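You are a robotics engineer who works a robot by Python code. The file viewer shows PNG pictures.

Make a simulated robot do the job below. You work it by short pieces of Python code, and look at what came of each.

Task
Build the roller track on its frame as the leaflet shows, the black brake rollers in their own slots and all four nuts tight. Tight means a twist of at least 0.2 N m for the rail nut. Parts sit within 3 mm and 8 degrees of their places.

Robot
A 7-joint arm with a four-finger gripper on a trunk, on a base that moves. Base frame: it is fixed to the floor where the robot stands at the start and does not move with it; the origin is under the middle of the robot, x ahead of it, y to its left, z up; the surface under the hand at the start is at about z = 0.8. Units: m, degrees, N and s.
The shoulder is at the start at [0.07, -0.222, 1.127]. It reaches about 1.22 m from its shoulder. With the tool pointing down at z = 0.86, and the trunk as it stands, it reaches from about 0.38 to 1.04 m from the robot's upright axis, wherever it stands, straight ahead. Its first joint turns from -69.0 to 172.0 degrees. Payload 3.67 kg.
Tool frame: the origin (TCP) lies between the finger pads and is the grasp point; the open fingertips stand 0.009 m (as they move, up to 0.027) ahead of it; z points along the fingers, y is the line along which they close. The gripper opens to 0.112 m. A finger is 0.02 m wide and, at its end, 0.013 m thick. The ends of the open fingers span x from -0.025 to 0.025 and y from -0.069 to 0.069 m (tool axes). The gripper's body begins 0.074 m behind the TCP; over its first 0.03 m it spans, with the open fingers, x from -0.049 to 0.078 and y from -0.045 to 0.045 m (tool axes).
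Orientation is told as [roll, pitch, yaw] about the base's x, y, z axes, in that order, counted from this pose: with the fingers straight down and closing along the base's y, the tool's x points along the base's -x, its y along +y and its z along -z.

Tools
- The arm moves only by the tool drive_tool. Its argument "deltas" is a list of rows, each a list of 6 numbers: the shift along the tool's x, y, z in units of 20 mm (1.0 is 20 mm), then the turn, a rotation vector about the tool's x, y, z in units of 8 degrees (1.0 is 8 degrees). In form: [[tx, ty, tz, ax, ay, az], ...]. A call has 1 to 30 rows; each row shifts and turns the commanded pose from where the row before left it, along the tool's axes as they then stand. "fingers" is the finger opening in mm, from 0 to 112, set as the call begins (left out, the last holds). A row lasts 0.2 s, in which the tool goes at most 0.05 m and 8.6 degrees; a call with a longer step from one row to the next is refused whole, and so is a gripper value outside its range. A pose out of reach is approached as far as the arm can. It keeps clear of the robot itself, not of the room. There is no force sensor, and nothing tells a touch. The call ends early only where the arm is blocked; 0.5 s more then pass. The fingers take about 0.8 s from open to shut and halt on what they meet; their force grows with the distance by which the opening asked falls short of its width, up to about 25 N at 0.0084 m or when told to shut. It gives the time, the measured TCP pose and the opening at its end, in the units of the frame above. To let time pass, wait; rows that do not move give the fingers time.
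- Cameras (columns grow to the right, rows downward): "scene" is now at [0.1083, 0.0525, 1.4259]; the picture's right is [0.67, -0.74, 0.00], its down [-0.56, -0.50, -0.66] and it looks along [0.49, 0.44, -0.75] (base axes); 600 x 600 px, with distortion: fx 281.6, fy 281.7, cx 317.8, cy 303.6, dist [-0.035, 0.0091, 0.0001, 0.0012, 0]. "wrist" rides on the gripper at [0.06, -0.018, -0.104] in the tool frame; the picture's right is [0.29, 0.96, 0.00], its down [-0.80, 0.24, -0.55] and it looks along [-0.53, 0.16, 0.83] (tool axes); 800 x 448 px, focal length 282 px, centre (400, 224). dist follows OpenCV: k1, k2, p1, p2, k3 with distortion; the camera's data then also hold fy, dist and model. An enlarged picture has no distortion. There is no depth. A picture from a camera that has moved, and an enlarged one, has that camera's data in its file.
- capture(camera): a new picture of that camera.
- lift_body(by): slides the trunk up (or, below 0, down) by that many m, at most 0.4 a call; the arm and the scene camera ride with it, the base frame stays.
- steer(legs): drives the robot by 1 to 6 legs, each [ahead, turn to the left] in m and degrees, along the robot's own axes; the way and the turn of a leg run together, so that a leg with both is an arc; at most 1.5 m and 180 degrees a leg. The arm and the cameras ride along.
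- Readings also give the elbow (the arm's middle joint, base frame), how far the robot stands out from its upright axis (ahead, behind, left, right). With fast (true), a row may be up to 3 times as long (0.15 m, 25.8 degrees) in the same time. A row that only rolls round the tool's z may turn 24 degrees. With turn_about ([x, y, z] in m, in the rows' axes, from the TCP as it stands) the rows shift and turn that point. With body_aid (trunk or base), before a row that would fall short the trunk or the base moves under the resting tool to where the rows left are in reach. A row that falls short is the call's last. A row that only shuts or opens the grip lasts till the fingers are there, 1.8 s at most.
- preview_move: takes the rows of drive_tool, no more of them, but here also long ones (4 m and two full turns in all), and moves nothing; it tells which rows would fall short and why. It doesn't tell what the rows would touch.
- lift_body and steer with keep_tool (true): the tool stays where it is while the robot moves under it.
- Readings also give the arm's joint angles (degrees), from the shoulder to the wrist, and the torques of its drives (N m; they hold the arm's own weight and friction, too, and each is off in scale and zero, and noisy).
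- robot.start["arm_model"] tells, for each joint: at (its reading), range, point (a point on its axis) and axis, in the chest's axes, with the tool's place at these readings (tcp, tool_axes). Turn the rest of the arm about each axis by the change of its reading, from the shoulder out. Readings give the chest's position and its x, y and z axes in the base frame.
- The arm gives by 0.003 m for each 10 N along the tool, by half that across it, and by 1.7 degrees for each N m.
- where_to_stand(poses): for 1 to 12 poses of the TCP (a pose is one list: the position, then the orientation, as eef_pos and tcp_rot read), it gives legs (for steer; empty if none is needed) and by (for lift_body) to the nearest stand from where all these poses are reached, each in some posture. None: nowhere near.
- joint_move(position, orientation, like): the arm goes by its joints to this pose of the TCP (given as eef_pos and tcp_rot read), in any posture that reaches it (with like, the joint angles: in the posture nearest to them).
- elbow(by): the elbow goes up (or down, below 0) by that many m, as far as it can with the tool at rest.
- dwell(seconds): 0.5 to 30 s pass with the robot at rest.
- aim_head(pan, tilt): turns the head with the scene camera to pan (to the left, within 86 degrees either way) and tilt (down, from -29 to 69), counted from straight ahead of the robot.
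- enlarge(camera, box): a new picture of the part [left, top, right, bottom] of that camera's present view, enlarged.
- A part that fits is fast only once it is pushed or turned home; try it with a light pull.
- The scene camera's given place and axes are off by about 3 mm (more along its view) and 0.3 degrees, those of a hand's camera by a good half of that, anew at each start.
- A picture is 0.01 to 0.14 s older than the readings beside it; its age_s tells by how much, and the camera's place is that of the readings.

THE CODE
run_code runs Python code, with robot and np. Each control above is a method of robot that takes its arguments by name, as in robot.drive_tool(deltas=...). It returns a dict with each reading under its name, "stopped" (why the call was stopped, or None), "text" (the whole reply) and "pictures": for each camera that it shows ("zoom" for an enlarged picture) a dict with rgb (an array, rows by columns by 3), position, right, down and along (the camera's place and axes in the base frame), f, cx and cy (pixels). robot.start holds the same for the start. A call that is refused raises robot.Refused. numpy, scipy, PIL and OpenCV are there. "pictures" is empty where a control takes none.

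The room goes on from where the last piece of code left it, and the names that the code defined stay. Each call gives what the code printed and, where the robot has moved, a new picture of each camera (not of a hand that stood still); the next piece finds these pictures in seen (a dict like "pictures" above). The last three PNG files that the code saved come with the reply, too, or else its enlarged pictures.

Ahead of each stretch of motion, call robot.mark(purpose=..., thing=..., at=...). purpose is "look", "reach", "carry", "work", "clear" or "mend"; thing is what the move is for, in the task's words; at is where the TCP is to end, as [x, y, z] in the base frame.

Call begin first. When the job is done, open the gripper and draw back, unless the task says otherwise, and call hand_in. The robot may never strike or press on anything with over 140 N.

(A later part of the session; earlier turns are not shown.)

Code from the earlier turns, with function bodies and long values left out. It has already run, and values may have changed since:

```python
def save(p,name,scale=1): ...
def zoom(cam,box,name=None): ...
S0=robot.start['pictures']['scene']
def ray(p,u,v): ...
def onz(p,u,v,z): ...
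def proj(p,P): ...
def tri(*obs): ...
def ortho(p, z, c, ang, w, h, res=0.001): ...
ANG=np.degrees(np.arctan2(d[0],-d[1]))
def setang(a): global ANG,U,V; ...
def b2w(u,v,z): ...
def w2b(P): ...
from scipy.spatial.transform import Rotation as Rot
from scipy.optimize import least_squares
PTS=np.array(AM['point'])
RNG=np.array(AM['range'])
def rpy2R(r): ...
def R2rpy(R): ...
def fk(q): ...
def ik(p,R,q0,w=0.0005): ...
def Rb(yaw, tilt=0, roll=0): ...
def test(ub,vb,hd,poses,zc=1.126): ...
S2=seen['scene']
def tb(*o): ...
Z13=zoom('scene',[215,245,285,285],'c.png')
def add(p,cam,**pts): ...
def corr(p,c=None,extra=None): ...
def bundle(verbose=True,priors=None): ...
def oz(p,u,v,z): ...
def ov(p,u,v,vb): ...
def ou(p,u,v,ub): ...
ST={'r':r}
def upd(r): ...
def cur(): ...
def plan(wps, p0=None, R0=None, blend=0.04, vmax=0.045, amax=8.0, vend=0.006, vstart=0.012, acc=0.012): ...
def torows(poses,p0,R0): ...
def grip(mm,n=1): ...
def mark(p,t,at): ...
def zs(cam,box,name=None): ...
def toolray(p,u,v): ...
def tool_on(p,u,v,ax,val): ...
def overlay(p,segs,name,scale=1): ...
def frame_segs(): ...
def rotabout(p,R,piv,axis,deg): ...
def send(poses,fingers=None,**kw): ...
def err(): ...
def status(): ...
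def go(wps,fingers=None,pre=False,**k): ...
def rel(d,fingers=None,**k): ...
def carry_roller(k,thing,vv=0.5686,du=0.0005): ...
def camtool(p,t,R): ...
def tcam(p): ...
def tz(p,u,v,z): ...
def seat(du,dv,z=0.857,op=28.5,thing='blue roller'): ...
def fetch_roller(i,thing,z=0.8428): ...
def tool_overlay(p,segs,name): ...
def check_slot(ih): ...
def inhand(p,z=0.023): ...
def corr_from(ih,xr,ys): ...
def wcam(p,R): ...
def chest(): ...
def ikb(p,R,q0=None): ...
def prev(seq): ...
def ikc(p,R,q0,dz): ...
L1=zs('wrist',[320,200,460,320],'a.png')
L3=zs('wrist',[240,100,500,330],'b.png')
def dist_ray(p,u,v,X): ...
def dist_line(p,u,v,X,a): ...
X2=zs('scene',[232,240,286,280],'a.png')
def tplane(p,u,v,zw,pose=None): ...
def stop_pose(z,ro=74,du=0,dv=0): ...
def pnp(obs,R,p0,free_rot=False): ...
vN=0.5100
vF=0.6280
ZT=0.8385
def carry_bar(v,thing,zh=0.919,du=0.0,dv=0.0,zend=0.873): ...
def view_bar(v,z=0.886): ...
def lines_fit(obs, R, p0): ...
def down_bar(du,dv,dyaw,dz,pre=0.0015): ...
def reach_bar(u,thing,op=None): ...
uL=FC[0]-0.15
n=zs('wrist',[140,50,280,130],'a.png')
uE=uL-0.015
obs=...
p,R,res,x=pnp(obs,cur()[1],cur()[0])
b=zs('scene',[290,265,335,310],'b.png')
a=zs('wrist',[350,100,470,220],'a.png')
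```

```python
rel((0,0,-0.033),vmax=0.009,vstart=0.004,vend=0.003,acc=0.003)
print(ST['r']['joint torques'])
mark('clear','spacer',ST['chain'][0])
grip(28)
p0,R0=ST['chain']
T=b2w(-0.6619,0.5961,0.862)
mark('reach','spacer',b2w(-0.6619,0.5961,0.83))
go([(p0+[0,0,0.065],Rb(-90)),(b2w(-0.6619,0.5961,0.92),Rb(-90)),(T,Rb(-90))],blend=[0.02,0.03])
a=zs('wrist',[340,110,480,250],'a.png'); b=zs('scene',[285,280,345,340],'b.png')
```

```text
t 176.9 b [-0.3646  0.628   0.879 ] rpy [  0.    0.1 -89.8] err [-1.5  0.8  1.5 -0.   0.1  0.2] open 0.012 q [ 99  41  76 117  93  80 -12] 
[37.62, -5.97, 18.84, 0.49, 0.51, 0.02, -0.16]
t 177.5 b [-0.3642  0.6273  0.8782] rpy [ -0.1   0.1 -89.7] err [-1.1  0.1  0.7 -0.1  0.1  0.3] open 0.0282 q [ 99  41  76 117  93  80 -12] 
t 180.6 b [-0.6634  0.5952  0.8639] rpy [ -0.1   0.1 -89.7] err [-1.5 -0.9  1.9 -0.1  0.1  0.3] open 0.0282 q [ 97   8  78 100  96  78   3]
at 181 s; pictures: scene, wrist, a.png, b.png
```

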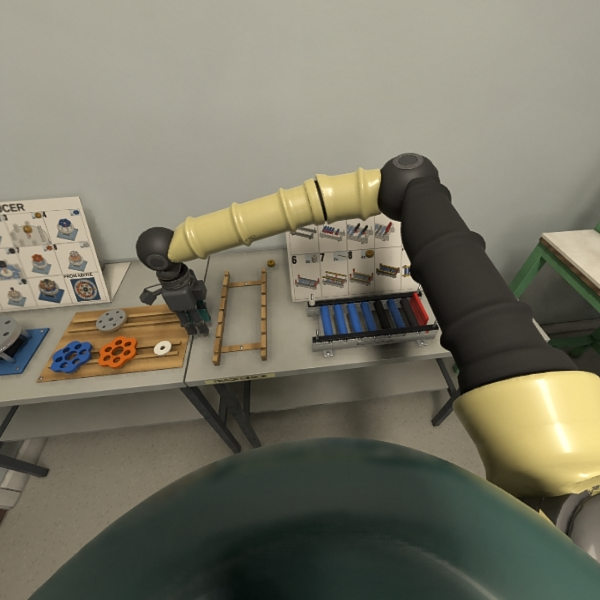

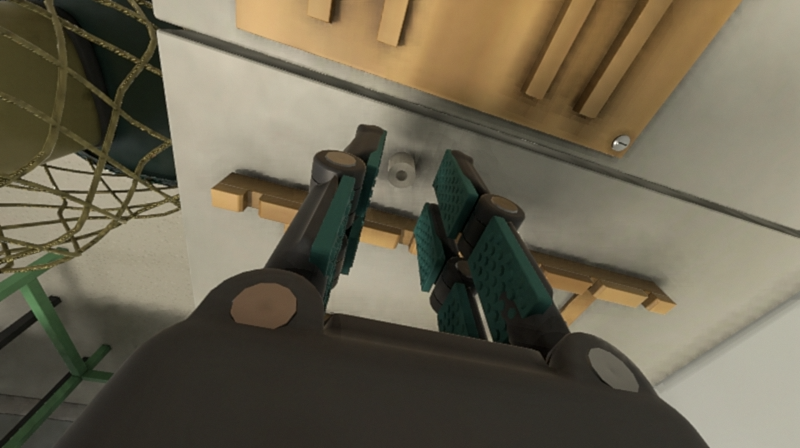

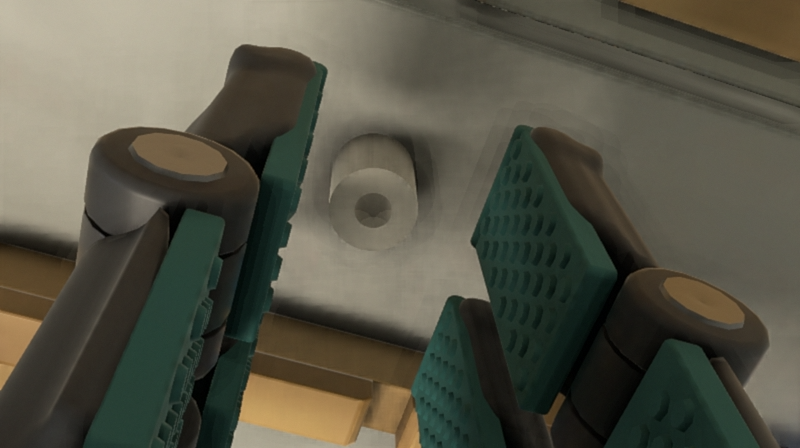

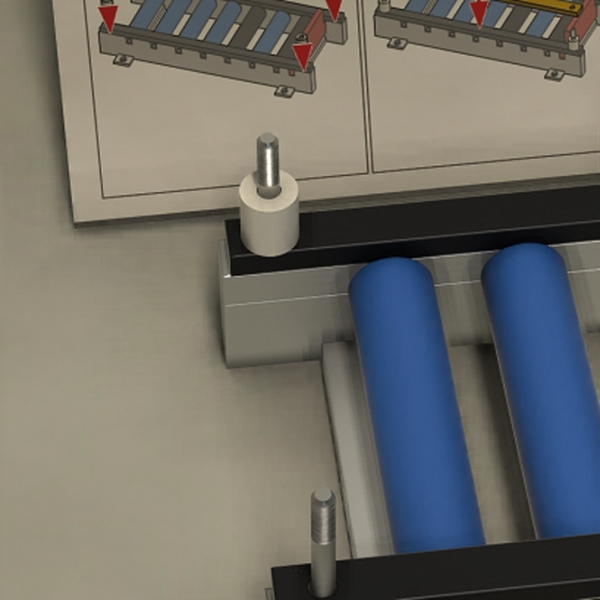

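```python
c0=tz(a,373.5,210,0.0455); print(c0)
p0,R0=ST['chain']
go([(p0+R0@[c0[0],c0[1],0]+[0,0,-0.0335],R0)])
grip(7)
assert 0.010<ST['r']['opening']<0.015
p0,R0=ST['chain']
T=b2w(uL+0.0008,vN-0.0008,0.9215)
mark('carry','spacer',b2w(uL,vN,0.877))
go([(p0+b2w(0,0,0.08),R0),(T+b2w(-0.02,0,0.025),R0),(T,R0)],blend=[0.04,0.015])
a=zs('wrist',[350,100,470,220],'a.png'); b=zs('scene',[298,300,343,345],'b.png'); n=zs('wrist',[540,150,720,270],'c.png')
```

```text
[-0.0026  0.0011  0.0455]
t 181.9 b [-0.6596  0.5947  0.8297] rpy [ -0.1   0.1 -89.7] err [-0.3 -2.4  1.2 -0.1  0.1  0.3] open 0.0282 q [95  8 76 99 93 76  3] 
t 183.3 b [-0.6594  0.5945  0.8295] rpy [ -0.1   0.1 -89.7] err [-0.1 -2.6  1.  -0.1  0.1  0.3] open 0.0117 q [95  8 76 99 93 76  3] 
t 186.2 b [-0.3639  0.5077  0.9226] rpy [  0.    0.  -89.8] err [-0.5 -1.5  1.1  0.   0.   0.2] open 0.0117 q [104  43  78 132  96  81   0]
at 186 s; pictures: scene, wrist, a.png, b.png, c.png
```

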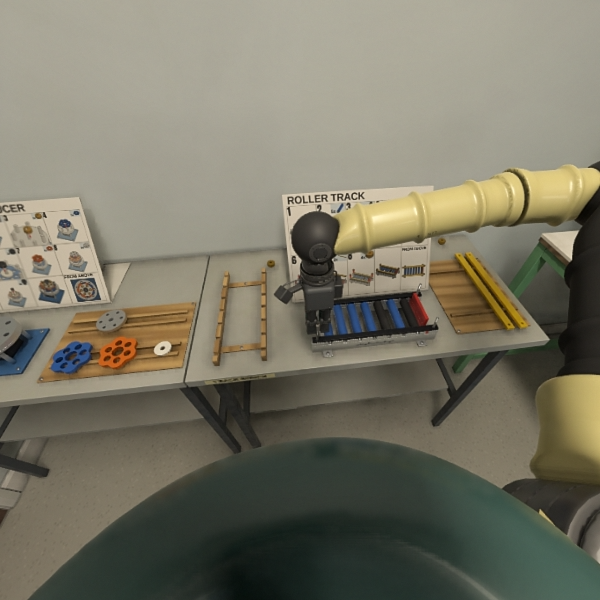

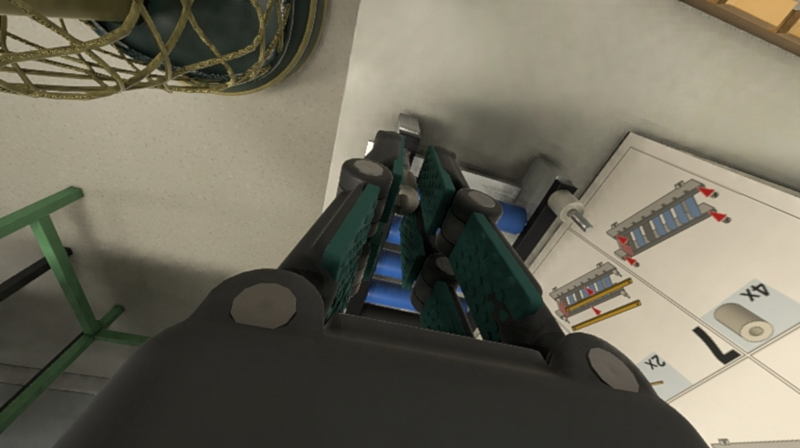

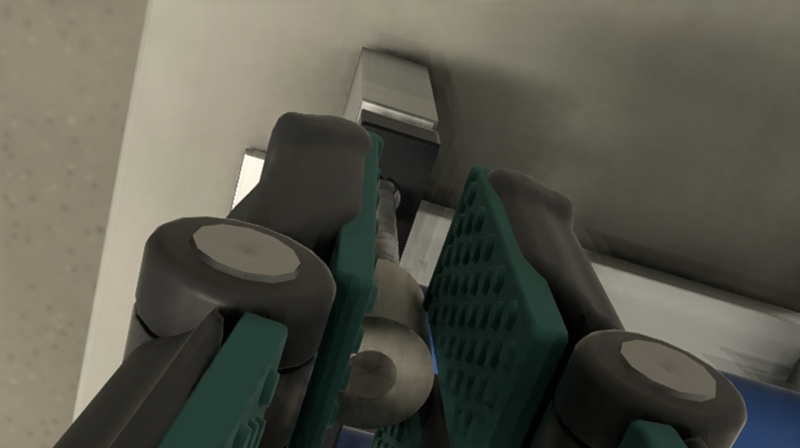

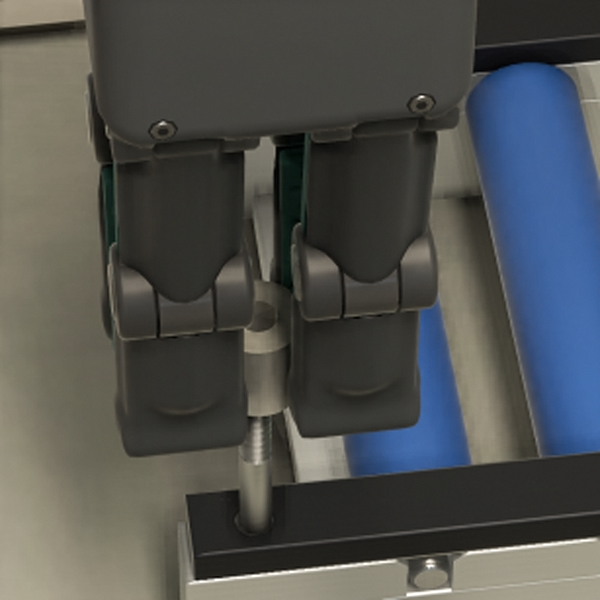

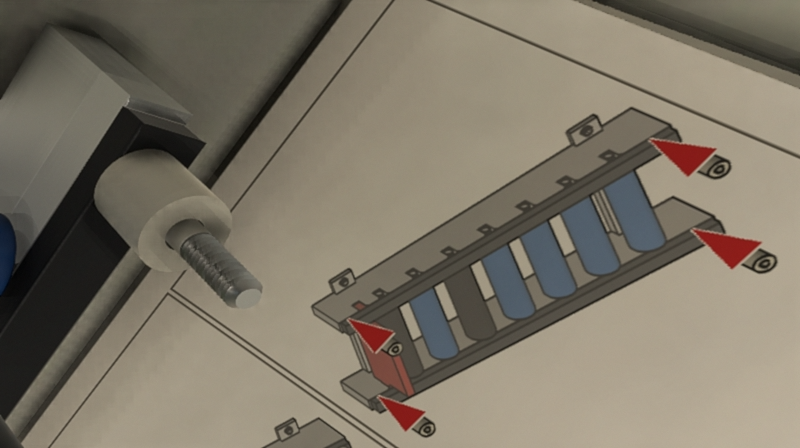

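```python
print('scene',ov(b,261,316,vN),ov(b,256,460,vN),oz(b,256,527,0.8465))
obs=[(a,362,47,(uE,vN-.007,0.8)),(a,429,66,(uE,vN+.007,0.8)),(a,362,100,(uE,vN-.007,ZT)),(a,439,125,(uE,vN+.007,ZT)),(n,248,298,(uL,vF,0.886)),(n,53,24,(uE,vF-.007,0.8)),(n,128,97,(uE,vF-.007,ZT))]
p,R,res,x=pnp(obs,cur()[1],cur()[0]); print(w2b(p),x.round(2),res.round(1))
sb=w2b(p+R@[-0.0002,0.0005,0.0295]); print('spacer bottom',sb,'stud',uL,vN)
du=0.5*(uL-sb[0])+0.5*(ov(b,256,460,vN)[0]-ov(b,261,316,vN)[0]); dv=vN-sb[1]; print(du,dv)
assert abs(du)<0.003 and abs(dv)<0.003
print(ST['r']['joint torques'])
down_bar(du,dv,0,-0.012)
b=zs('scene',[298,300,343,345],'b.png')
```

```text
scene [-0.3629  0.51    0.9095] [-0.3639  0.51    0.867 ] [-0.364   0.5095  0.8465]
[-0.3649  0.5079  0.9225] [-0.15  1.05 -0.07  0.01 -0.   -0.04] [ 2.   0.9 -0.4  2.7  2.  -3.1  0.7 -4.4 -1.1  7.1 -4.4 -0.3  0.6 -3.2  0.3 -0.1 -1.6]
spacer bottom [-0.3647  0.5084  0.893 ] stud -0.36419999999999997 0.51
-0.0002522504613035048 0.0015631618605472797
[35.18, -6.33, 17.93, 0.32, 0.2, -0.11, -0.08]
t 187.5 b [-0.3644  0.511   0.912 ] rpy [  0.   -0.1 -89.8] err [-0.8  0.3  2.5  0.  -0.1  0.1] open 0.0117 q [103  43  77 132  94  81   0] 
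[33.84, -4.55, 17.03, 0.17, -0.06, -0.1, -0.18]
at 188 s; pictures: scene, wrist, b.png
```

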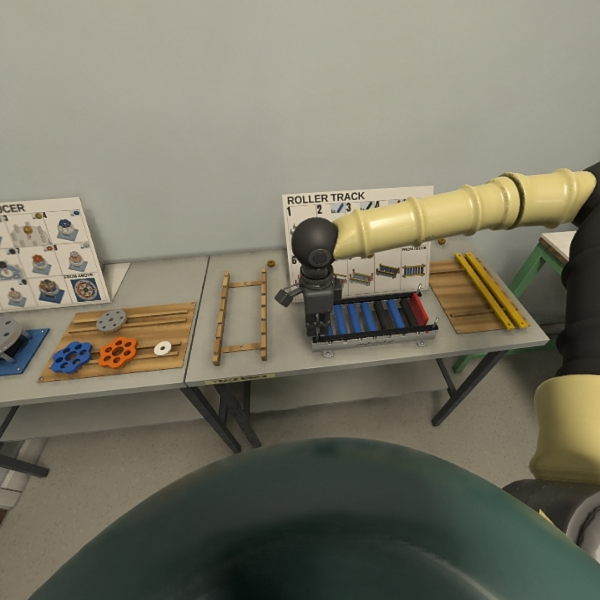

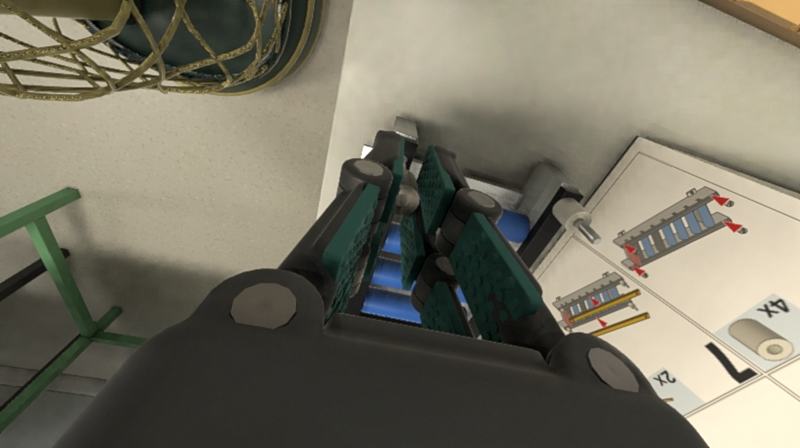

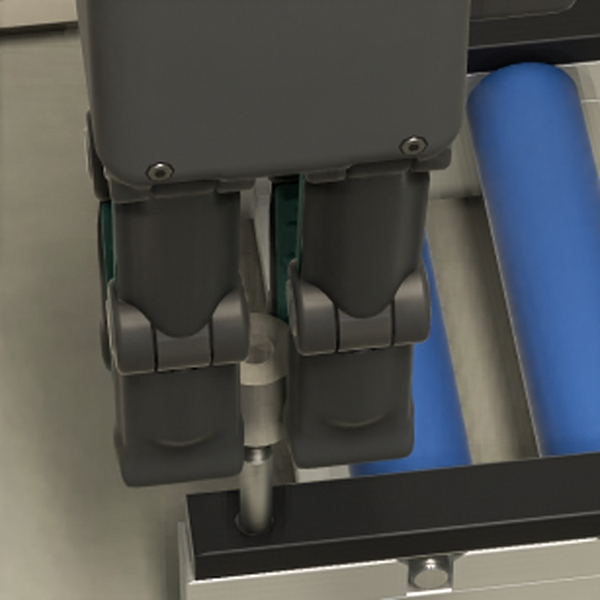

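```python
rel((0,-0.0003,-0.033),vmax=0.009,vstart=0.004,vend=0.003,acc=0.003)
print(ST['r']['joint torques'])
mark('clear','spacer',ST['chain'][0])
grip(27)
b=zs('scene',[500,170,600,400],'b.png')
for q in [(540,236),(600,229),(598,291),(545,247)]:
    print([oz(S2,*q,z) for z in (0.75,0.85,0.95)])
print('green corner',tb((corr(S0),562,296),(corr(S2),541,235)))
```

```text
t 189.2 b [-0.3655  0.5093  0.8777] rpy [  0.   -0.1 -89.8] err [-1.8 -1.2  1.2  0.  -0.1  0.1] open 0.0117 q [100  43  75 132  91  80   1] 
[35.67, -5.81, 17.3, 0.28, 0.02, -0.32, -0.16]
t 189.7 b [-0.3651  0.5097  0.8773] rpy [ -0.1  -0.1 -89.8] err [-1.4 -0.8  0.8 -0.1 -0.1  0.1] open 0.0272 q [100  43  75 132  91  79   1] 
[array([0.6364, 0.9771, 0.75  ]), array([0.4813, 0.8495, 0.85  ]), array([0.3263, 0.7218, 0.95  ])]
[array([0.9398, 0.9955, 0.75  ]), array([0.7399, 0.8651, 0.85  ]), array([0.5401, 0.7347, 0.95  ])]
[array([0.6263, 0.6524, 0.75  ]), array([0.4728, 0.5728, 0.85  ]), array([0.3192, 0.4931, 0.95  ])]
[array([0.6066, 0.9043, 0.75  ]), array([0.456 , 0.7874, 0.85  ]), array([0.3054, 0.6705, 0.95  ])]
green corner (array([0.4309, 0.807 , 0.8875]), [0.26, 0.26])
at 190 s; pictures: scene, wrist, b.png
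```

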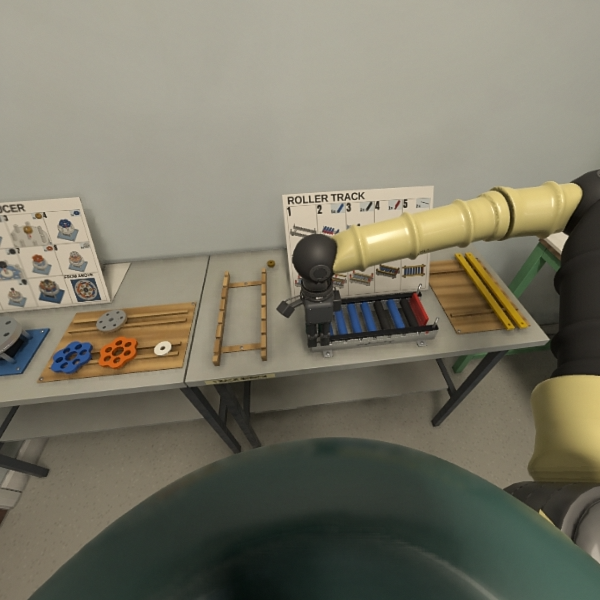

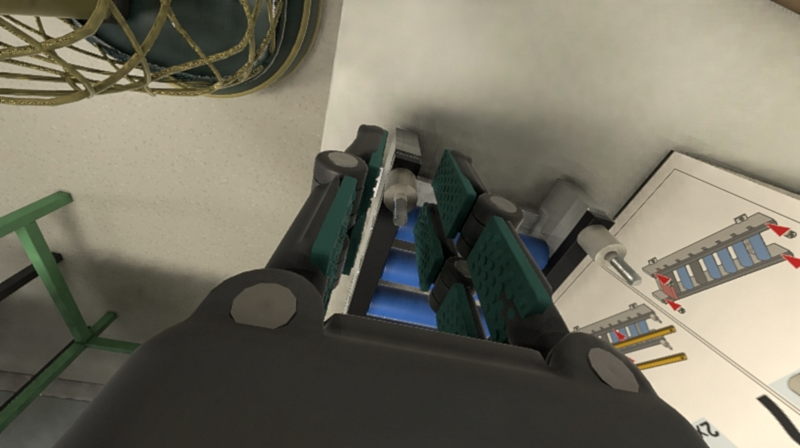

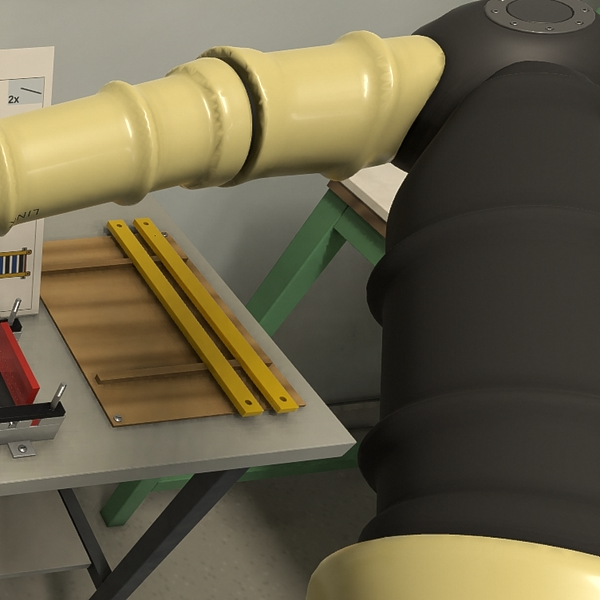

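```python
def tipz(o): return 0.0272-(0.055-np.sqrt(0.055**2-(o/2-0.015)**2))
def hand_pts(o):
    S=[]; t=tipz(o)
    for sy in (-1,1):
        for x in (-0.025,-0.005,0.005,0.025):
            for z in np.linspace(t,t-0.045,5):
                for y in (o/2,o/2+0.013): S.append((x,sy*y,z if y==o/2 else min(z,t-0.002),0))
        for x in (-0.022,0,0.022):
            for k in np.linspace(0,1,4): S.append((x,sy*((o/2+0.011)*(1-k)+0.026*k),(t-0.057)*(1-k)-0.081*k,0.0108))
    for x in (-0.024,0,0.024):
        for y in (-0.036,0,0.036):
            for z in np.linspace(-0.083,-0.135,4): S.append((x,y,z,0.006))
    for y in (-0.02,0.02):
        for z in (-0.083,-0.105,-0.125): S.append((-0.045,y,z,0.004))
    S.append((0.066,-0.02,-0.113,0.021)); S.append((0.05,-0.015,-0.14,0.012))
    for z,r_ in ((-0.15,0.034),(-0.175,0.035),(-0.198,0.037),(-0.2215,0.046)): S.append((0,0,z,r_))
    return np.array(S)
def sdbox(P,c,h,Rm=np.eye(3)):
    q=np.abs((P-c)@Rm)-h; return np.linalg.norm(np.maximum(q,0),axis=1)+np.minimum(q.max(1),0)
def slab(u0,u1,a,b,th):
    a=np.array(a);b=np.array(b);d=b-a;L=np.linalg.norm(d);d=d/L
    return np.r_[(u0+u1)/2,(a+b)/2],np.array([(u1-u0)/2,L/2,th/2]),np.array([[1,0,0],[0,d[0],-d[1]],[0,d[1],d[0]]])
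OBST=dict(leaf=slab(-0.421,0.005,(0.685,0.80),(0.838,1.064),0.006),sL=slab(-0.337,-0.327,(0.845,0.80),(0.795,0.99),0.035),sR=slab(-0.083,-0.073,(0.845,0.80),(0.795,0.99),0.035),base=slab(-0.421,0.006,(0.684,0.8015),(0.872,0.8015),0.003),board=slab(0.02,0.24,(0.495,0.81),(0.825,0.81),0.022))
def clear(P,r,parts=()):
    d={k:(sdbox(P,*b)-r).min() for k,b in OBST.items()}
    d['wall']=(0.952-P[:,1]-r).min(); d['table']=(P[:,2]-0.8-r).min()
    for n,(u,v,rad,h) in parts:
        a=np.hypot(P[:,0]-u,P[:,1]-v)-rad; b=P[:,2]-0.8-h
        d[n]=(np.hypot(np.maximum(a,0),np.maximum(b,0))+np.minimum(np.maximum(a,b),0)-r).min()
    return d
WB=np.stack([U,V,[0,0,1]])   # world->bench
def hand_clear(p,R,o,parts=()):
    H=hand_pts(o); P=(p+H[:,:3]@R.T)@WB.T; return clear(P,H[:,3],parts)
def arm_clear(wr,el):
    k=np.linspace(0,1,25); P=wr+(el-wr)*k[:,None]; r=np.where(k<0.6,0.044,0.055); return clear(P,r)
def Rlane(th,psi,ro=0): return Rb(-90-psi,th,ro)
print([w2b(Rlane(65,10)[:,i]).round(2) for i in range(3)])
def lane_pose(u,v,th,psi,o,deep=0.009,zc=0.8025,ro=0):
    R=Rlane(th,psi,ro); h=R[:,2].copy(); h[2]=0; h/=np.linalg.norm(h)
    corner=b2w(u,v,zc)+h*deep
    return corner-R@np.array([-0.025,0,tipz(o)]),R
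PARTS=dict(spA=(-0.2494,0.9167,0.008,0.018),nut4=(-0.1819,0.9152,0.013,0.016),spB=(-0.0168,0.9245,0.008,0.018),nut1=(0.0484,0.903,0.013,0.016),nut2=(0.142,0.907,0.013,0.016))
fmt=lambda d:{k:round(v*1000) for k,v in sorted(d.items(),key=lambda x:x[1])[:4]}
for n,o,dp in (('spB',0.024,0.003),('nut4',0.034,0.003),('spA',0.024,0.003)):
    for th in (45,55,65,72):
        for psi in (8,12,16,20):
            p,R=lane_pose(*PARTS[n][:2],th,psi,o,dp); d=hand_clear(p,R,o,[(k,v) for k,v in PARTS.items() if k!=n and k!='spB']); d.pop('table')
            print(n,th,psi,fmt(d),w2b(p-R[:,2]*0.2215).round(3))
```

```text
[array([-0.42,  0.07,  0.91]), array([0.17, 0.98, 0.  ]), array([-0.89,  0.16, -0.42])]
spB 45 8 {'wall': -9, 'nut1': 25, 'base': 28, 'sR': 53} [0.137 0.903 0.996]
spB 45 12 {'wall': -5, 'nut1': 26, 'base': 28, 'sR': 55} [0.135 0.892 0.996]
spB 45 16 {'wall': -7, 'base': 28, 'nut1': 28, 'sR': 56} [0.132 0.882 0.996]
spB 45 20 {'wall': -9, 'base': 28, 'nut1': 28, 'sR': 57} [0.129 0.871 0.996]
spB 55 8 {'wall': -6, 'nut1': 15, 'base': 28, 'nut2': 52} [0.168 0.899 0.966]
spB 55 12 {'wall': -3, 'nut1': 17, 'base': 27, 'nut2': 51} [0.165 0.886 0.966]
spB 55 16 {'wall': -5, 'nut1': 19, 'base': 27, 'nut2': 50} [0.162 0.873 0.966]
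spB 55 20 {'wall': -6, 'nut1': 19, 'base': 27, 'nut2': 51} [0.158 0.861 0.966]
spB 65 8 {'wall': -4, 'nut1': 6, 'base': 27, 'nut2': 30} [0.193 0.895 0.93 ]
spB 65 12 {'wall': -2, 'nut1': 8, 'base': 26, 'nut2': 28} [0.19 0.88 0.93]
spB 65 16 {'wall': -3, 'nut1': 10, 'base': 25, 'nut2': 27} [0.187 0.866 0.93 ]
spB 65 20 {'wall': -4, 'nut1': 11, 'base': 22, 'nut2': 29} [0.182 0.852 0.93 ]
spB 72 8 {'wall': -2, 'nut1': -1, 'nut2': 12, 'base': 26} [0.207 0.893 0.903]
spB 72 12 {'wall': 0, 'nut1': 2, 'nut2': 10, 'base': 24} [0.204 0.878 0.903]
spB 72 16 {'wall': -1, 'nut1': 4, 'nut2': 10, 'base': 21} [0.2   0.862 0.903]
spB 72 20 {'wall': -2, 'nut1': 4, 'nut2': 12, 'base': 19} [0.195 0.847 0.903]
nut4 45 8 {'wall': -1, 'base': 14, 'sR': 24, 'spA': 30} [-0.028  0.894  0.996]
nut4 45 12 {'wall': -1, 'base': 14, 'sR': 18, 'leaf': 24} [-0.03   0.883  0.996]
nut4 45 16 {'wall': -2, 'sR': 11, 'base': 15, 'leaf': 15} [-0.033  0.872  0.996]
nut4 45 20 {'wall': -4, 'leaf': 6, 'sR': 7, 'base': 15} [-0.036  0.862  0.996]
nut4 55 8 {'wall': 1, 'base': 14, 'sR': 16, 'spA': 38} [0.003 0.889 0.966]
nut4 55 12 {'wall': 1, 'sR': 9, 'base': 14, 'leaf': 34} [0.    0.876 0.966]
nut4 55 16 {'wall': 0, 'sR': 2, 'base': 14, 'leaf': 23} [-0.003  0.864  0.966]
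nut4 55 20 {'sR': -6, 'wall': -2, 'leaf': 12, 'base': 14} [-0.007  0.851  0.966]
nut4 65 8 {'wall': 2, 'sR': 9, 'base': 13, 'spA': 46} [0.028 0.886 0.93 ]
nut4 65 12 {'sR': 2, 'wall': 3, 'base': 13, 'spA': 44} [0.025 0.871 0.93 ]
nut4 65 16 {'sR': -4, 'wall': 2, 'base': 13, 'leaf': 36} [0.022 0.857 0.93 ]
nut4 65 20 {'sR': -7, 'wall': 1, 'base': 13, 'leaf': 23} [0.017 0.843 0.93 ]
nut4 72 8 {'wall': 3, 'sR': 5, 'base': 11, 'nut1': 41} [0.042 0.884 0.903]
nut4 72 12 {'sR': -2, 'wall': 4, 'base': 10, 'nut1': 44} [0.039 0.868 0.903]
nut4 72 16 {'sR': -10, 'wall': 3, 'base': 9, 'board': 41} [0.035 0.853 0.903]
nut4 72 20 {'sR': -8, 'wall': 3, 'base': 9, 'leaf': 36} [0.03  0.838 0.903]
spA 45 8 {'wall': -1, 'base': 20, 'nut4': 26, 'leaf': 35} [-0.096  0.895  0.996]
spA 45 12 {'wall': 2, 'base': 21, 'nut4': 24, 'leaf': 25} [-0.098  0.884  0.996]
spA 45 16 {'wall': 1, 'leaf': 16, 'sR': 17, 'base': 21} [-0.1    0.874  0.996]
spA 45 20 {'wall': -1, 'leaf': 7, 'sR': 8, 'base': 21} [-0.104  0.864  0.996]
spA 55 8 {'wall': 2, 'nut4': 16, 'base': 20, 'sR': 23} [-0.065  0.891  0.966]
spA 55 12 {'wall': 5, 'sR': 11, 'nut4': 15, 'base': 20} [-0.067  0.878  0.966]
spA 55 16 {'sR': -2, 'wall': 3, 'nut4': 14, 'base': 20} [-0.07   0.865  0.966]
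spA 55 20 {'sR': -14, 'wall': 2, 'nut4': 13, 'leaf': 13} [-0.074  0.853  0.966]
spA 65 8 {'wall': 4, 'nut4': 7, 'base': 19, 'sR': 20} [-0.04   0.887  0.93 ]
spA 65 12 {'nut4': 5, 'wall': 6, 'sR': 6, 'base': 18} [-0.042  0.873  0.93 ]
spA 65 16 {'sR': -7, 'nut4': 4, 'wall': 5, 'base': 17} [-0.046  0.858  0.93 ]
spA 65 20 {'sR': -19, 'nut4': 3, 'wall': 4, 'base': 16} [-0.05   0.844  0.93 ]
spA 72 8 {'nut4': 1, 'wall': 6, 'base': 14, 'sR': 15} [-0.026  0.885  0.903]
spA 72 12 {'nut4': -2, 'sR': 3, 'wall': 7, 'base': 11} [-0.029  0.87   0.903]
spA 72 16 {'sR': -9, 'nut4': -3, 'wall': 7, 'base': 11} [-0.032  0.854  0.903]
spA 72 20 {'sR': -21, 'nut4': -4, 'wall': 6, 'base': 10} [-0.037  0.839  0.903]
at 190 s; pictures: none, as the robot has not moved
```

```python
SH=np.array([0.0698,-0.2216,0.0]); WR0=PTS[5]
LU=np.linalg.norm(PTS[3]-SH); LF=np.linalg.norm(WR0-PTS[3]); print(LU,LF)
def stand(ub,vb,hd,zc): return b2w(ub,vb,zc),Rot.from_euler('z',ANG+hd,degrees=True).as_matrix()
def ik_el(p,R,st,zel,q0):
    c,Rc=st; pc=Rc.T@(p-c); Rr=Rc.T@R
    def f(q):
        a,b,P=fk(q); return np.r_[(a-pc)*10,Rot.from_matrix(b@Rr.T).as_rotvec(),(P[3][2]+c[2]-zel)*0.5]
    s=least_squares(f,np.clip(q0,RNG[:,0]+1,RNG[:,1]-1),bounds=(RNG[:,0],RNG[:,1]),x_scale=30,max_nfev=60); P=fk(s.x)[2]
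    return s.x,np.linalg.norm(f(s.x)[:6]),w2b(Rc@P[3]+c),w2b(Rc@P[5]+c)
q00=np.array([90,40,80,80,0,-40,0.])
for stp in [(0.0,0.0,25,1.10),(0.06,0.03,25,1.10),(0.05,0.1,20,1.10),(0.05,0.05,40,1.10)]:
    st=stand(*stp); print(stp,'shoulder',w2b(st[0]+st[1]@SH).round(2))
    for th in (62,68):
        p,R=lane_pose(*PARTS['spA'][:2],th,9,0.024,0.003)
        for zel in (1.02,1.12,1.22):
            q,e,el,wr=ik_el(p,R,st,zel,q00); print('  ',th,zel,q.round().astype(int),round(e,3),el.round(2),fmt(arm_clear(wr,el)))
```

```text
0.5213237861444651 0.48141293086081516
(0.0, 0.0, 25, 1.1) shoulder [0.17 0.16 1.1 ]
   62 1.02 [ 77  50  91  87 -59 -26 135] 0.0 [0.36 0.64 1.02] {'leaf': 12, 'sR': 18, 'wall': 23, 'board': 90}
   62 1.12 [ 95  47  63  87 -18 -17 106] 0.0 [0.33 0.65 1.12] {'leaf': 3, 'sR': 18, 'wall': 23, 'base': 95}
   62 1.22 [110  38  37  87  43 -21  58] 0.0 [0.27 0.65 1.22] {'leaf': -13, 'sR': 18, 'wall': 23, 'base': 95}
   68 1.02 [ 77  50  89  87 -41 -20 117] 0.0 [0.37 0.63 1.02] {'sR': 19, 'leaf': 25, 'wall': 25, 'board': 70}
   68 1.12 [ 96  47  60  87  13 -17  75] 0.0 [0.34 0.65 1.12] {'leaf': 16, 'sR': 19, 'wall': 25, 'base': 72}
   68 1.22 [110  37  34  87  61 -27  41] 0.0 [0.27 0.66 1.22] {'leaf': -2, 'sR': 19, 'wall': 25, 'base': 72}
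(0.06, 0.03, 25, 1.1) shoulder [0.23 0.19 1.1 ]
   62 1.02 [ 78  45  90  88 -69 -22 147] 0.0 [0.38 0.68 1.02] {'sR': 18, 'leaf': 21, 'wall': 23, 'board': 91}
   62 1.12 [ 95  43  64  89 -26 -12 116] 0.0 [0.36 0.69 1.12] {'leaf': 12, 'sR': 18, 'wall': 23, 'base': 95}
   62 1.22 [109  34  40  89  51 -16  51] 0.0 [0.29 0.69 1.22] {'leaf': -4, 'sR': 18, 'wall': 23, 'base': 95}
   68 1.02 [ 78  46  87  89 -51 -16 129] 0.0 [0.39 0.68 1.02] {'sR': 19, 'wall': 25, 'leaf': 33, 'board': 71}
   68 1.12 [ 95  43  61  89  18 -12  72] 0.0 [0.36 0.69 1.12] {'sR': 19, 'leaf': 24, 'wall': 25, 'base': 72}
   68 1.22 [109  33  36  89  70 -23  33] 0.0 [0.29 0.69 1.22] {'leaf': 7, 'sR': 19, 'wall': 25, 'base': 72}
(0.05, 0.1, 20, 1.1) shoulder [0.23 0.24 1.1 ]
   62 1.02 [ 79  42  88  97 -84 -20 163] 0.0 [0.4  0.73 1.02] {'sR': 18, 'wall': 23, 'leaf': 29, 'board': 93}
   62 1.12 [ 95  39  65  97 -54  -7 143] 0.0 [0.38 0.74 1.12] {'sR': 18, 'leaf': 22, 'wall': 23, 'base': 95}
   62 1.22 [109  32  44  97  67 -11  33] 0.0 [0.32 0.74 1.22] {'leaf': 6, 'sR': 18, 'wall': 23, 'base': 95}
   68 1.02 [ 79  43  85  97 -72 -12 150] 0.0 [0.41 0.73 1.02] {'sR': 19, 'wall': 25, 'leaf': 41, 'base': 72}
   68 1.12 [95 40 62 97 32 -5 57] 0.0 [0.38 0.74 1.12] {'sR': 19, 'wall': 25, 'leaf': 33, 'base': 72}
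   68 1.22 [109  31  41  97  83 -19  18] 0.0 [0.31 0.74 1.22] {'leaf': 18, 'sR': 19, 'wall': 25, 'base': 72}
(0.05, 0.05, 40, 1.1) shoulder [0.17 0.25 1.1 ]
   62 1.02 [ 68  68 100 101 -80 -21 157] 0.0 [0.4  0.71 1.02] {'sR': 18, 'wall': 23, 'leaf': 27, 'board': 92}
   62 1.12 [ 99  66  60 101 -47  -9 133] 0.0 [0.37 0.73 1.12] {'sR': 18, 'leaf': 19, 'wall': 23, 'base': 95}
   62 1.22 [119  56  30 101  59 -11  38] 0.0 [0.32 0.73 1.22] {'leaf': 5, 'sR': 18, 'wall': 23, 'base': 95}
   68 1.02 [ 68  69  98 101 -64 -13 141] 0.0 [0.4  0.71 1.02] {'sR': 19, 'wall': 25, 'leaf': 38, 'board': 72}
   68 1.12 [100  66  57 101  21  -7  66] 0.0 [0.37 0.73 1.12] {'sR': 19, 'wall': 25, 'leaf': 31, 'base': 72}
   68 1.22 [119  55  27 101  76 -19  21] 0.0 [0.31 0.73 1.22] {'leaf': 16, 'sR': 19, 'wall': 25, 'base': 72}
at 190 s; pictures: none, as the robot has not moved
```

```python
stn=chest(); qn=np.array(ST['r']['joint angles']); print(ST['r']['elbow'])
N3=(-0.4778,0.860)
for yaw,th in [(-90,0),(-90,-10),(-90,-15),(-60,-10),(-45,-12),(-45,-16),(-20,-14)]:
    R=Rb(yaw,th); p=b2w(*N3,0.807)-R[:,2]*0.027
    out=[]
    for zel in (1.12,1.2):
        q,e,el,wr=ik_el(p,R,stn,zel,qn); out.append(fmt(arm_clear(wr,el))['leaf'])
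    d=hand_clear(p,R,0.038); print(yaw,th,fmt(d),out,q.round(),wr.round(3))
```

```text
[0.487, 0.0849, 1.1893]
-90 0 {'table': 7, 'leaf': 14, 'base': 32, 'wall': 46} [-32, -26] [100.  16.  64.  74. 107.  71. -34.] [-0.478  0.86   1.056]
-90 -10 {'table': 3, 'base': 33, 'wall': 46, 'leaf': 56} [-10, 1] [100.  11.  63.  71. 103.  79. -32.] [-0.521  0.86   1.052]
-90 -15 {'table': 0, 'base': 34, 'wall': 46, 'leaf': 67} [1, 13] [100.   9.  62.  69. 102.  83. -31.] [-0.542  0.86   1.047]
-60 -10 {'table': 3, 'base': 22, 'leaf': 48, 'wall': 49} [-1, 7] [100.  13.  65.  76.  97.  76. -58.] [-0.515  0.839  1.052]
-45 -12 {'table': 2, 'base': 20, 'leaf': 46, 'wall': 52} [6, 14] [100.  14.  65.  78.  93.  75. -69.] [-0.514  0.824  1.05 ]
-45 -16 {'table': 0, 'base': 22, 'leaf': 49, 'wall': 53} [18, 26] [100.  14.  65.  80.  89.  76. -67.] [-0.526  0.812  1.046]
-20 -14 {'table': 1, 'base': 22, 'leaf': 34, 'wall': 59} [10, 16] [100.  17.  66.  83.  88.  70. -91.] [-0.498  0.804  1.048]
at 190 s; pictures: none, as the robot has not moved
```

```python
def path_clear(wps,o,zel=None,parts=(),st=None,q0=None,skip=('table',),**k):
    poses=plan(wps,*ST['chain'],**k); best={}; q=np.array(ST['r']['joint angles']) if q0 is None else q0; st=chest() if st is None else st; emax=0
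    for p,R in poses:
        d=hand_clear(p,R,o,parts)
        if zel:
            q,e,el,wr=ik_el(p,R,st,zel,q); emax=max(emax,e); d.update({'arm_'+k_:v for k_,v in arm_clear(wr,el).items()})
        for k_,v in d.items():
            if k_ not in skip: best[k_]=min(best.get(k_,9),v)
    print(len(poses),'rows',fmt(best),'ik',round(emax,3),q.round())
Rn=Rb(-45,-18); Pn=b2w(*N3,0.809)-Rn[:,2]*0.027
p0,R0=ST['chain']
wps=[(p0+[0,0,0.07],R0),(b2w(-0.50,0.68,0.945),Rb(-60,-10)),(Pn+b2w(-0.005,-0.005,0.07),Rn),(Pn+[0,0,0.03],Rn)]
path_clear(wps,0.038,1.14,blend=[0.025,0.06,0.02])
mark('reach','rail nut',Pn)
go(wps,fingers=38,blend=[0.025,0.06,0.02])
print(ST['r']['elbow'])
a=zs('wrist',[330,110,490,250],'a.png'); b=zs('scene',[230,170,350,290],'b.png')
```

```text
15 rows {'leaf': 31, 'arm_leaf': 36, 'base': 49, 'wall': 53} ik 0.0 [ 92.  17.  81.  81.  77.  89. -67.]
t 193.1 b [-0.4863  0.8543  0.8649] rpy [ -0.6 -17.8 -44.6] err [-2.6  0.2  0.2 -0.5 -0.3  0.3] open 0.0385 q [ 98  15  72  80  84  83 -67] 
[0.4893, 0.3362, 1.1872]
at 193 s; pictures: scene, wrist, a.png, b.png
```

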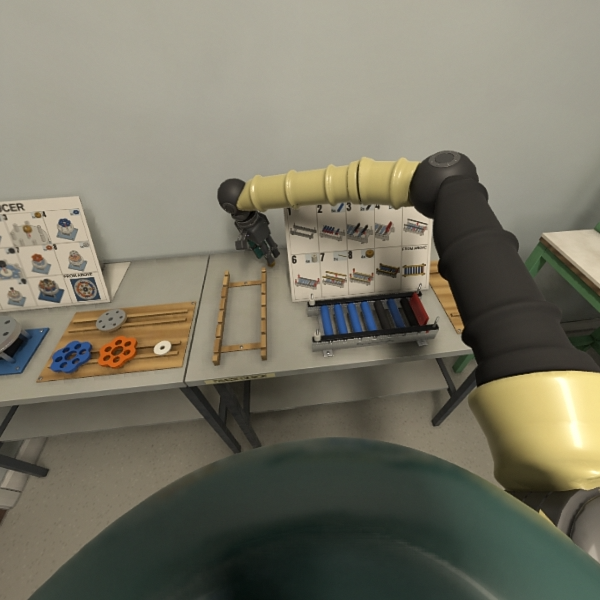

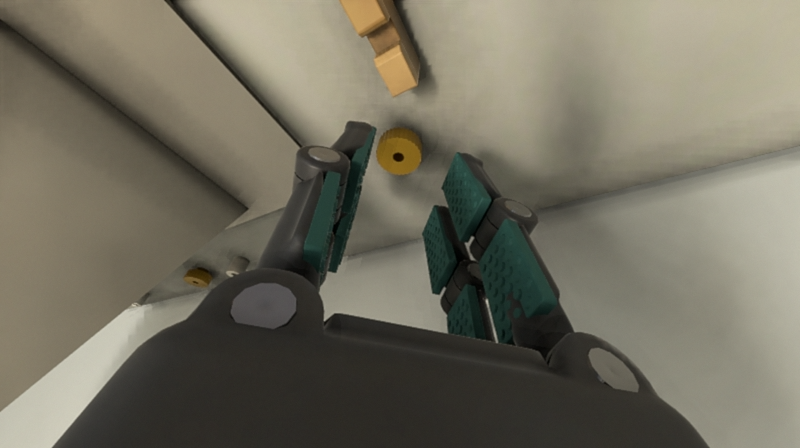

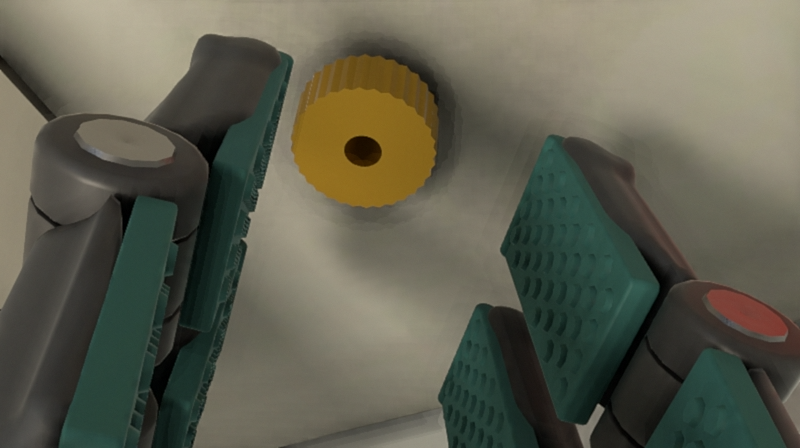

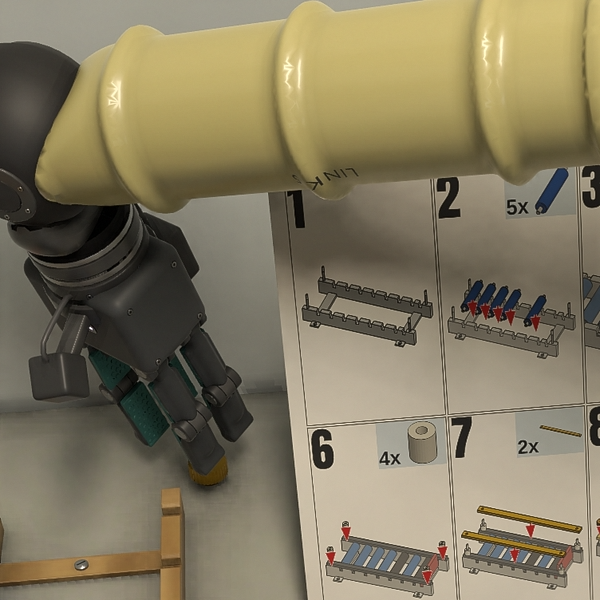

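```python
LN=zs('wrist',[110,230,290,330],'a.png')
t,R=cur(); c0=t+R@tplane(a,363.5,151,0.816); print('nut',w2b(c0),'dia',np.linalg.norm(tplane(a,291,146,0.816)-tplane(a,438,150,0.816)),'hole',np.linalg.norm(tplane(a,345,151,0.816)-tplane(a,382,151,0.816)))
print('front rim',w2b(t+R@tplane(a,366,88,0.816)))
pt=w2b(t+R@tplane(a,366,88,0.816)); o,d=ray(tcam(a),367,55); o=t+R@o; d=R@d
zz=np.linspace(0.8,0.816,33); e=[np.linalg.norm(w2b(o+d*(z-o[2])/d[2])[:2]-pt[:2]) for z in zz]; print('band bottom z',zz[np.argmin(e)])
print(tb((corr(Z13),481,284),(corr(a),363.5,151),(corr(L3),472,77),(corr(X2),435,334)))
```

```text
nut [-0.4769  0.8583  0.816 ] dia 0.026118384329816426 hole 0.006627216610312356
front rim [-0.4835  0.8472  0.816 ]
band bottom z 0.8065
(array([-0.4772,  0.8592,  0.8155]), [0.51, 0.26, 0.8, 0.15])
at 193 s; pictures: a.png
```

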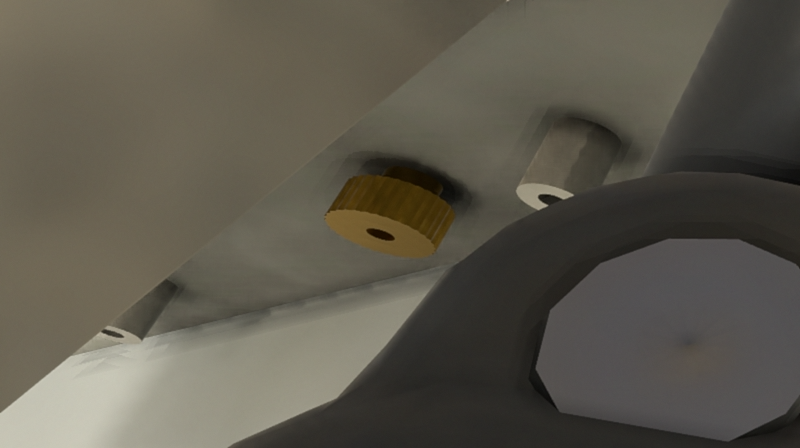

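```python
print('spA',tb((corr(L1),487,143),(corr(LN),550,200)),oz(LN,550,200,0.818)); print('nut4',tb((corr(L1),458,191),(corr(LN),380,234)),oz(LN,380,234,0.816)); print('spB',tb((corr(L1),425,288),(corr(LN),113,333)),oz(LN,113,333,0.818)); print('edge',oz(LN,200,322,0.8),oz(LN,430,268,0.8))
p0,R0=ST['chain']
go([(p0+b2w(0.0038,-0.0012,-0.012),R0),(p0+b2w(0.0038,-0.0012,-0.030),R0)],vmax=0.012,vstart=0.006,vend=0.004,blend=0.005)
grip(19)
a=zs('wrist',[330,110,490,250],'a.png')
```

```text
spA (array([-0.2503,  0.9166,  0.8185]), [0.04, 0.04]) [-0.2494  0.917   0.818 ]
nut4 (array([-0.1811,  0.9151,  0.816 ]), [0.34, 0.34]) [-0.1801  0.9154  0.816 ]
spB (array([-0.0213,  0.924 ,  0.8194]), [0.08, 0.08]) [-0.0158  0.9256  0.818 ]
edge [0.0059 0.9516 0.8   ] [-0.1297  0.9522  0.8   ]
t 194.2 b [-0.4835  0.851   0.835 ] rpy [ -0.6 -17.8 -44.6] err [-3.6 -1.9  0.3 -0.5 -0.3  0.3] open 0.0385 q [ 97  15  71  80  83  81 -66] 
t 195.1 b [-0.4822  0.8522  0.8363] rpy [ -0.3 -18.1 -44.6] err [-2.3 -0.7  1.6 -0.1 -0.3  0.3] open 0.0242 q [ 97  15  71  80  83  81 -66]
at 195 s; pictures: scene, wrist, a.png
```

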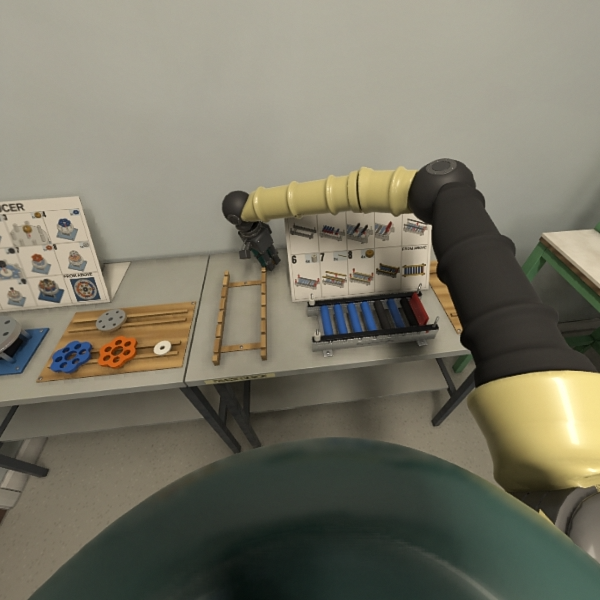

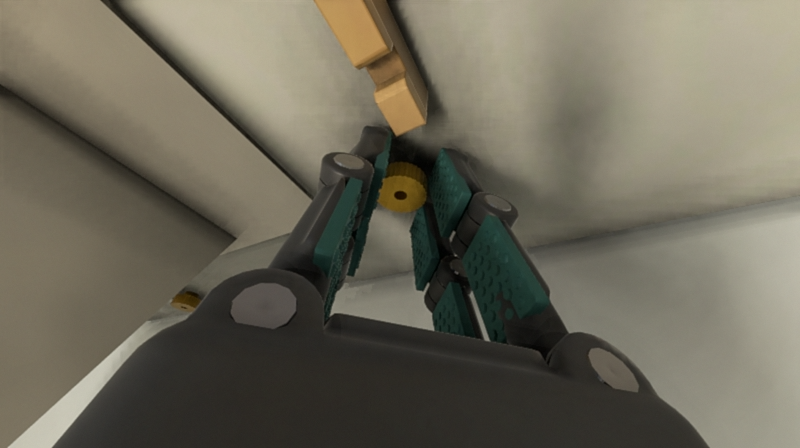

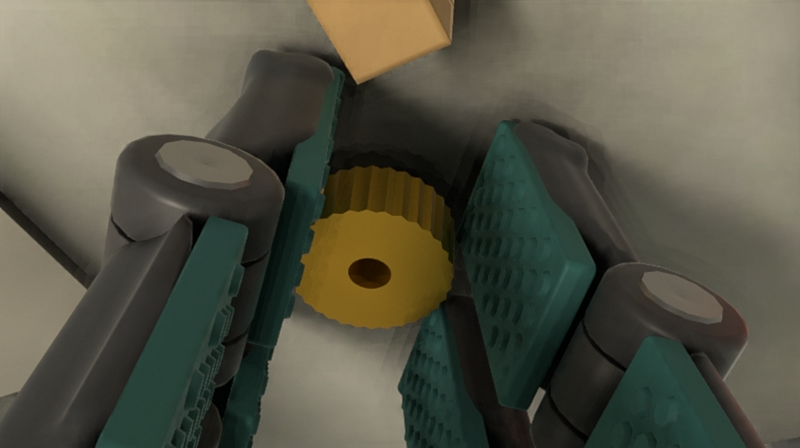

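```python
p0,R0=ST['chain']; b0=w2b(p0); off=b0-np.array([-0.4772,0.859,0])
T=b2w(*(np.array([-0.437,0.555,0.0005])+off))
mark('carry','rail nut',T)
wps=[(p0+[0,0,0.06],R0),(b2w(-0.485,0.66,0.905),R0),(T+[0,0,0.06],R0),(T,R0)]
path_clear(wps,0.024,1.15,blend=[0.025,0.05,0.025])
go(wps,blend=[0.025,0.05,0.025],vend=0.003)
print(ST['r']['joint torques'])
b=zs('scene',[262,305,322,365],'b.png')
```

```text
14 rows {'leaf': 22, 'arm_leaf': 29, 'base': 33, 'wall': 59} ik 0.0 [ 94.  27.  76. 125.  76.  93. -33.]
t 198.5 b [-0.44    0.5489  0.837 ] rpy [ -0.3 -18.1 -44.6] err [-0.3 -0.   1.8 -0.1 -0.3  0.3] open 0.0242 q [100  25  69 125  79  87 -32] 
[39.3, -1.41, 16.87, 1.9, -0.28, 0.42, -0.3]
at 199 s; pictures: scene, wrist, b.png
```

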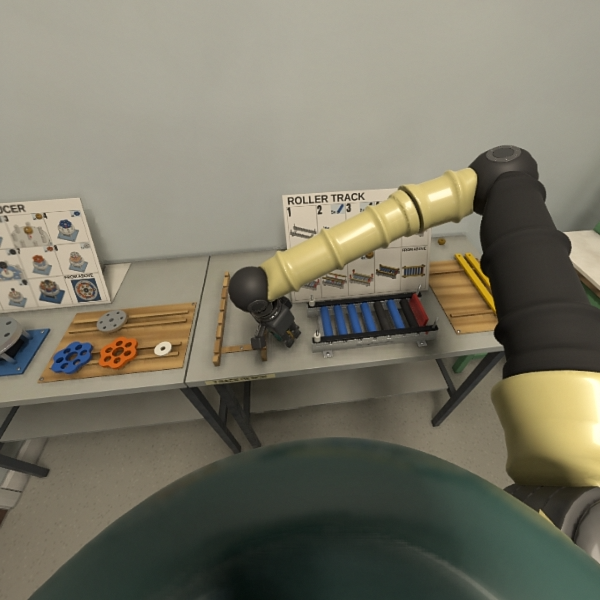

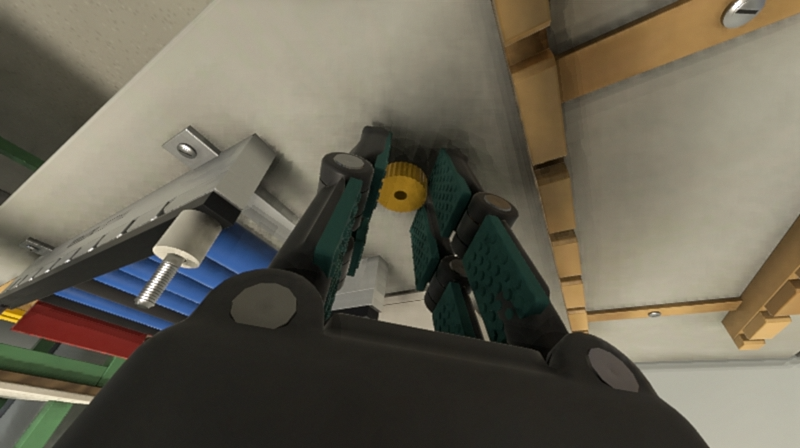

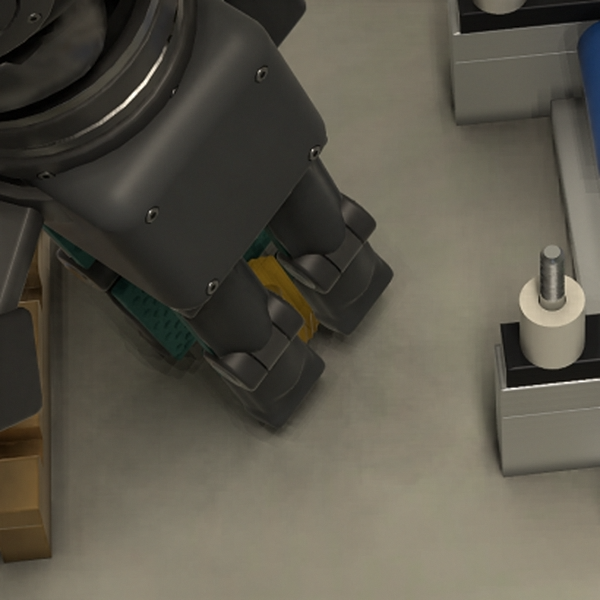

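```python
mark('clear','rail nut',b2w(-0.45,0.50,1.04))
grip(36)
p0,R0=ST['chain']
go([(p0+[0,0,0.08],R0),(b2w(-0.45,0.50,1.04),Rb(-90))],blend=0.04)
b=zs('scene',[262,305,322,365],'b.png')
mark('look','floor and bench to the right',b2w(-0.45,0.50,1.04))
r=upd(robot.aim_head(pan=-75,tilt=30)); print(r['text'])
```

```text
t 199.3 b [-0.4392  0.5482  0.8364] rpy [ -0.3 -18.1 -44.6] err [ 0.5 -0.7  1.2 -0.1 -0.3  0.3] open 0.0355 q [100  25  69 125  79  86 -32] 
t 202.1 b [-0.4512  0.4996  1.0422] rpy [ -0.1   0.  -89.8] err [-1.2 -0.4  2.2 -0.1 -0.   0.1] open 0.0355 q [111  33  86 126 109  86   5] 
clock: 203.9
eef_pos: [0.2916, 0.6069, 1.0419]
tcp_rot: [-0.1, -0.1, -67.6]
opening: 0.0355
joint angles: [111.1, 32.7, 85.9, 126.2, 108.8, 85.8, 4.7]
joint torques: [35.9, -4.12, 16.61, -3.87, 0.05, -0.08, -0.19]
elbow: [0.4765, 0.1638, 1.2905]
trunk travel left (down, up): [-0.573, 0.267]
robot x, y, heading: [-0.1731, 0.3837, 24.9]
stands out: [0.596, 0.28, 0.3, 0.549]
chest position: [-0.1713, 0.3816, 1.125]
chest axes: [[0.9068, 0.4216, -0.0002], [-0.4216, 0.9068, 0.0003], [0.0003, -0.0002, 1.0]]
head pan, tilt: [-75.0, 29.9]
at 204 s; pictures: scene, wrist, b.png
```

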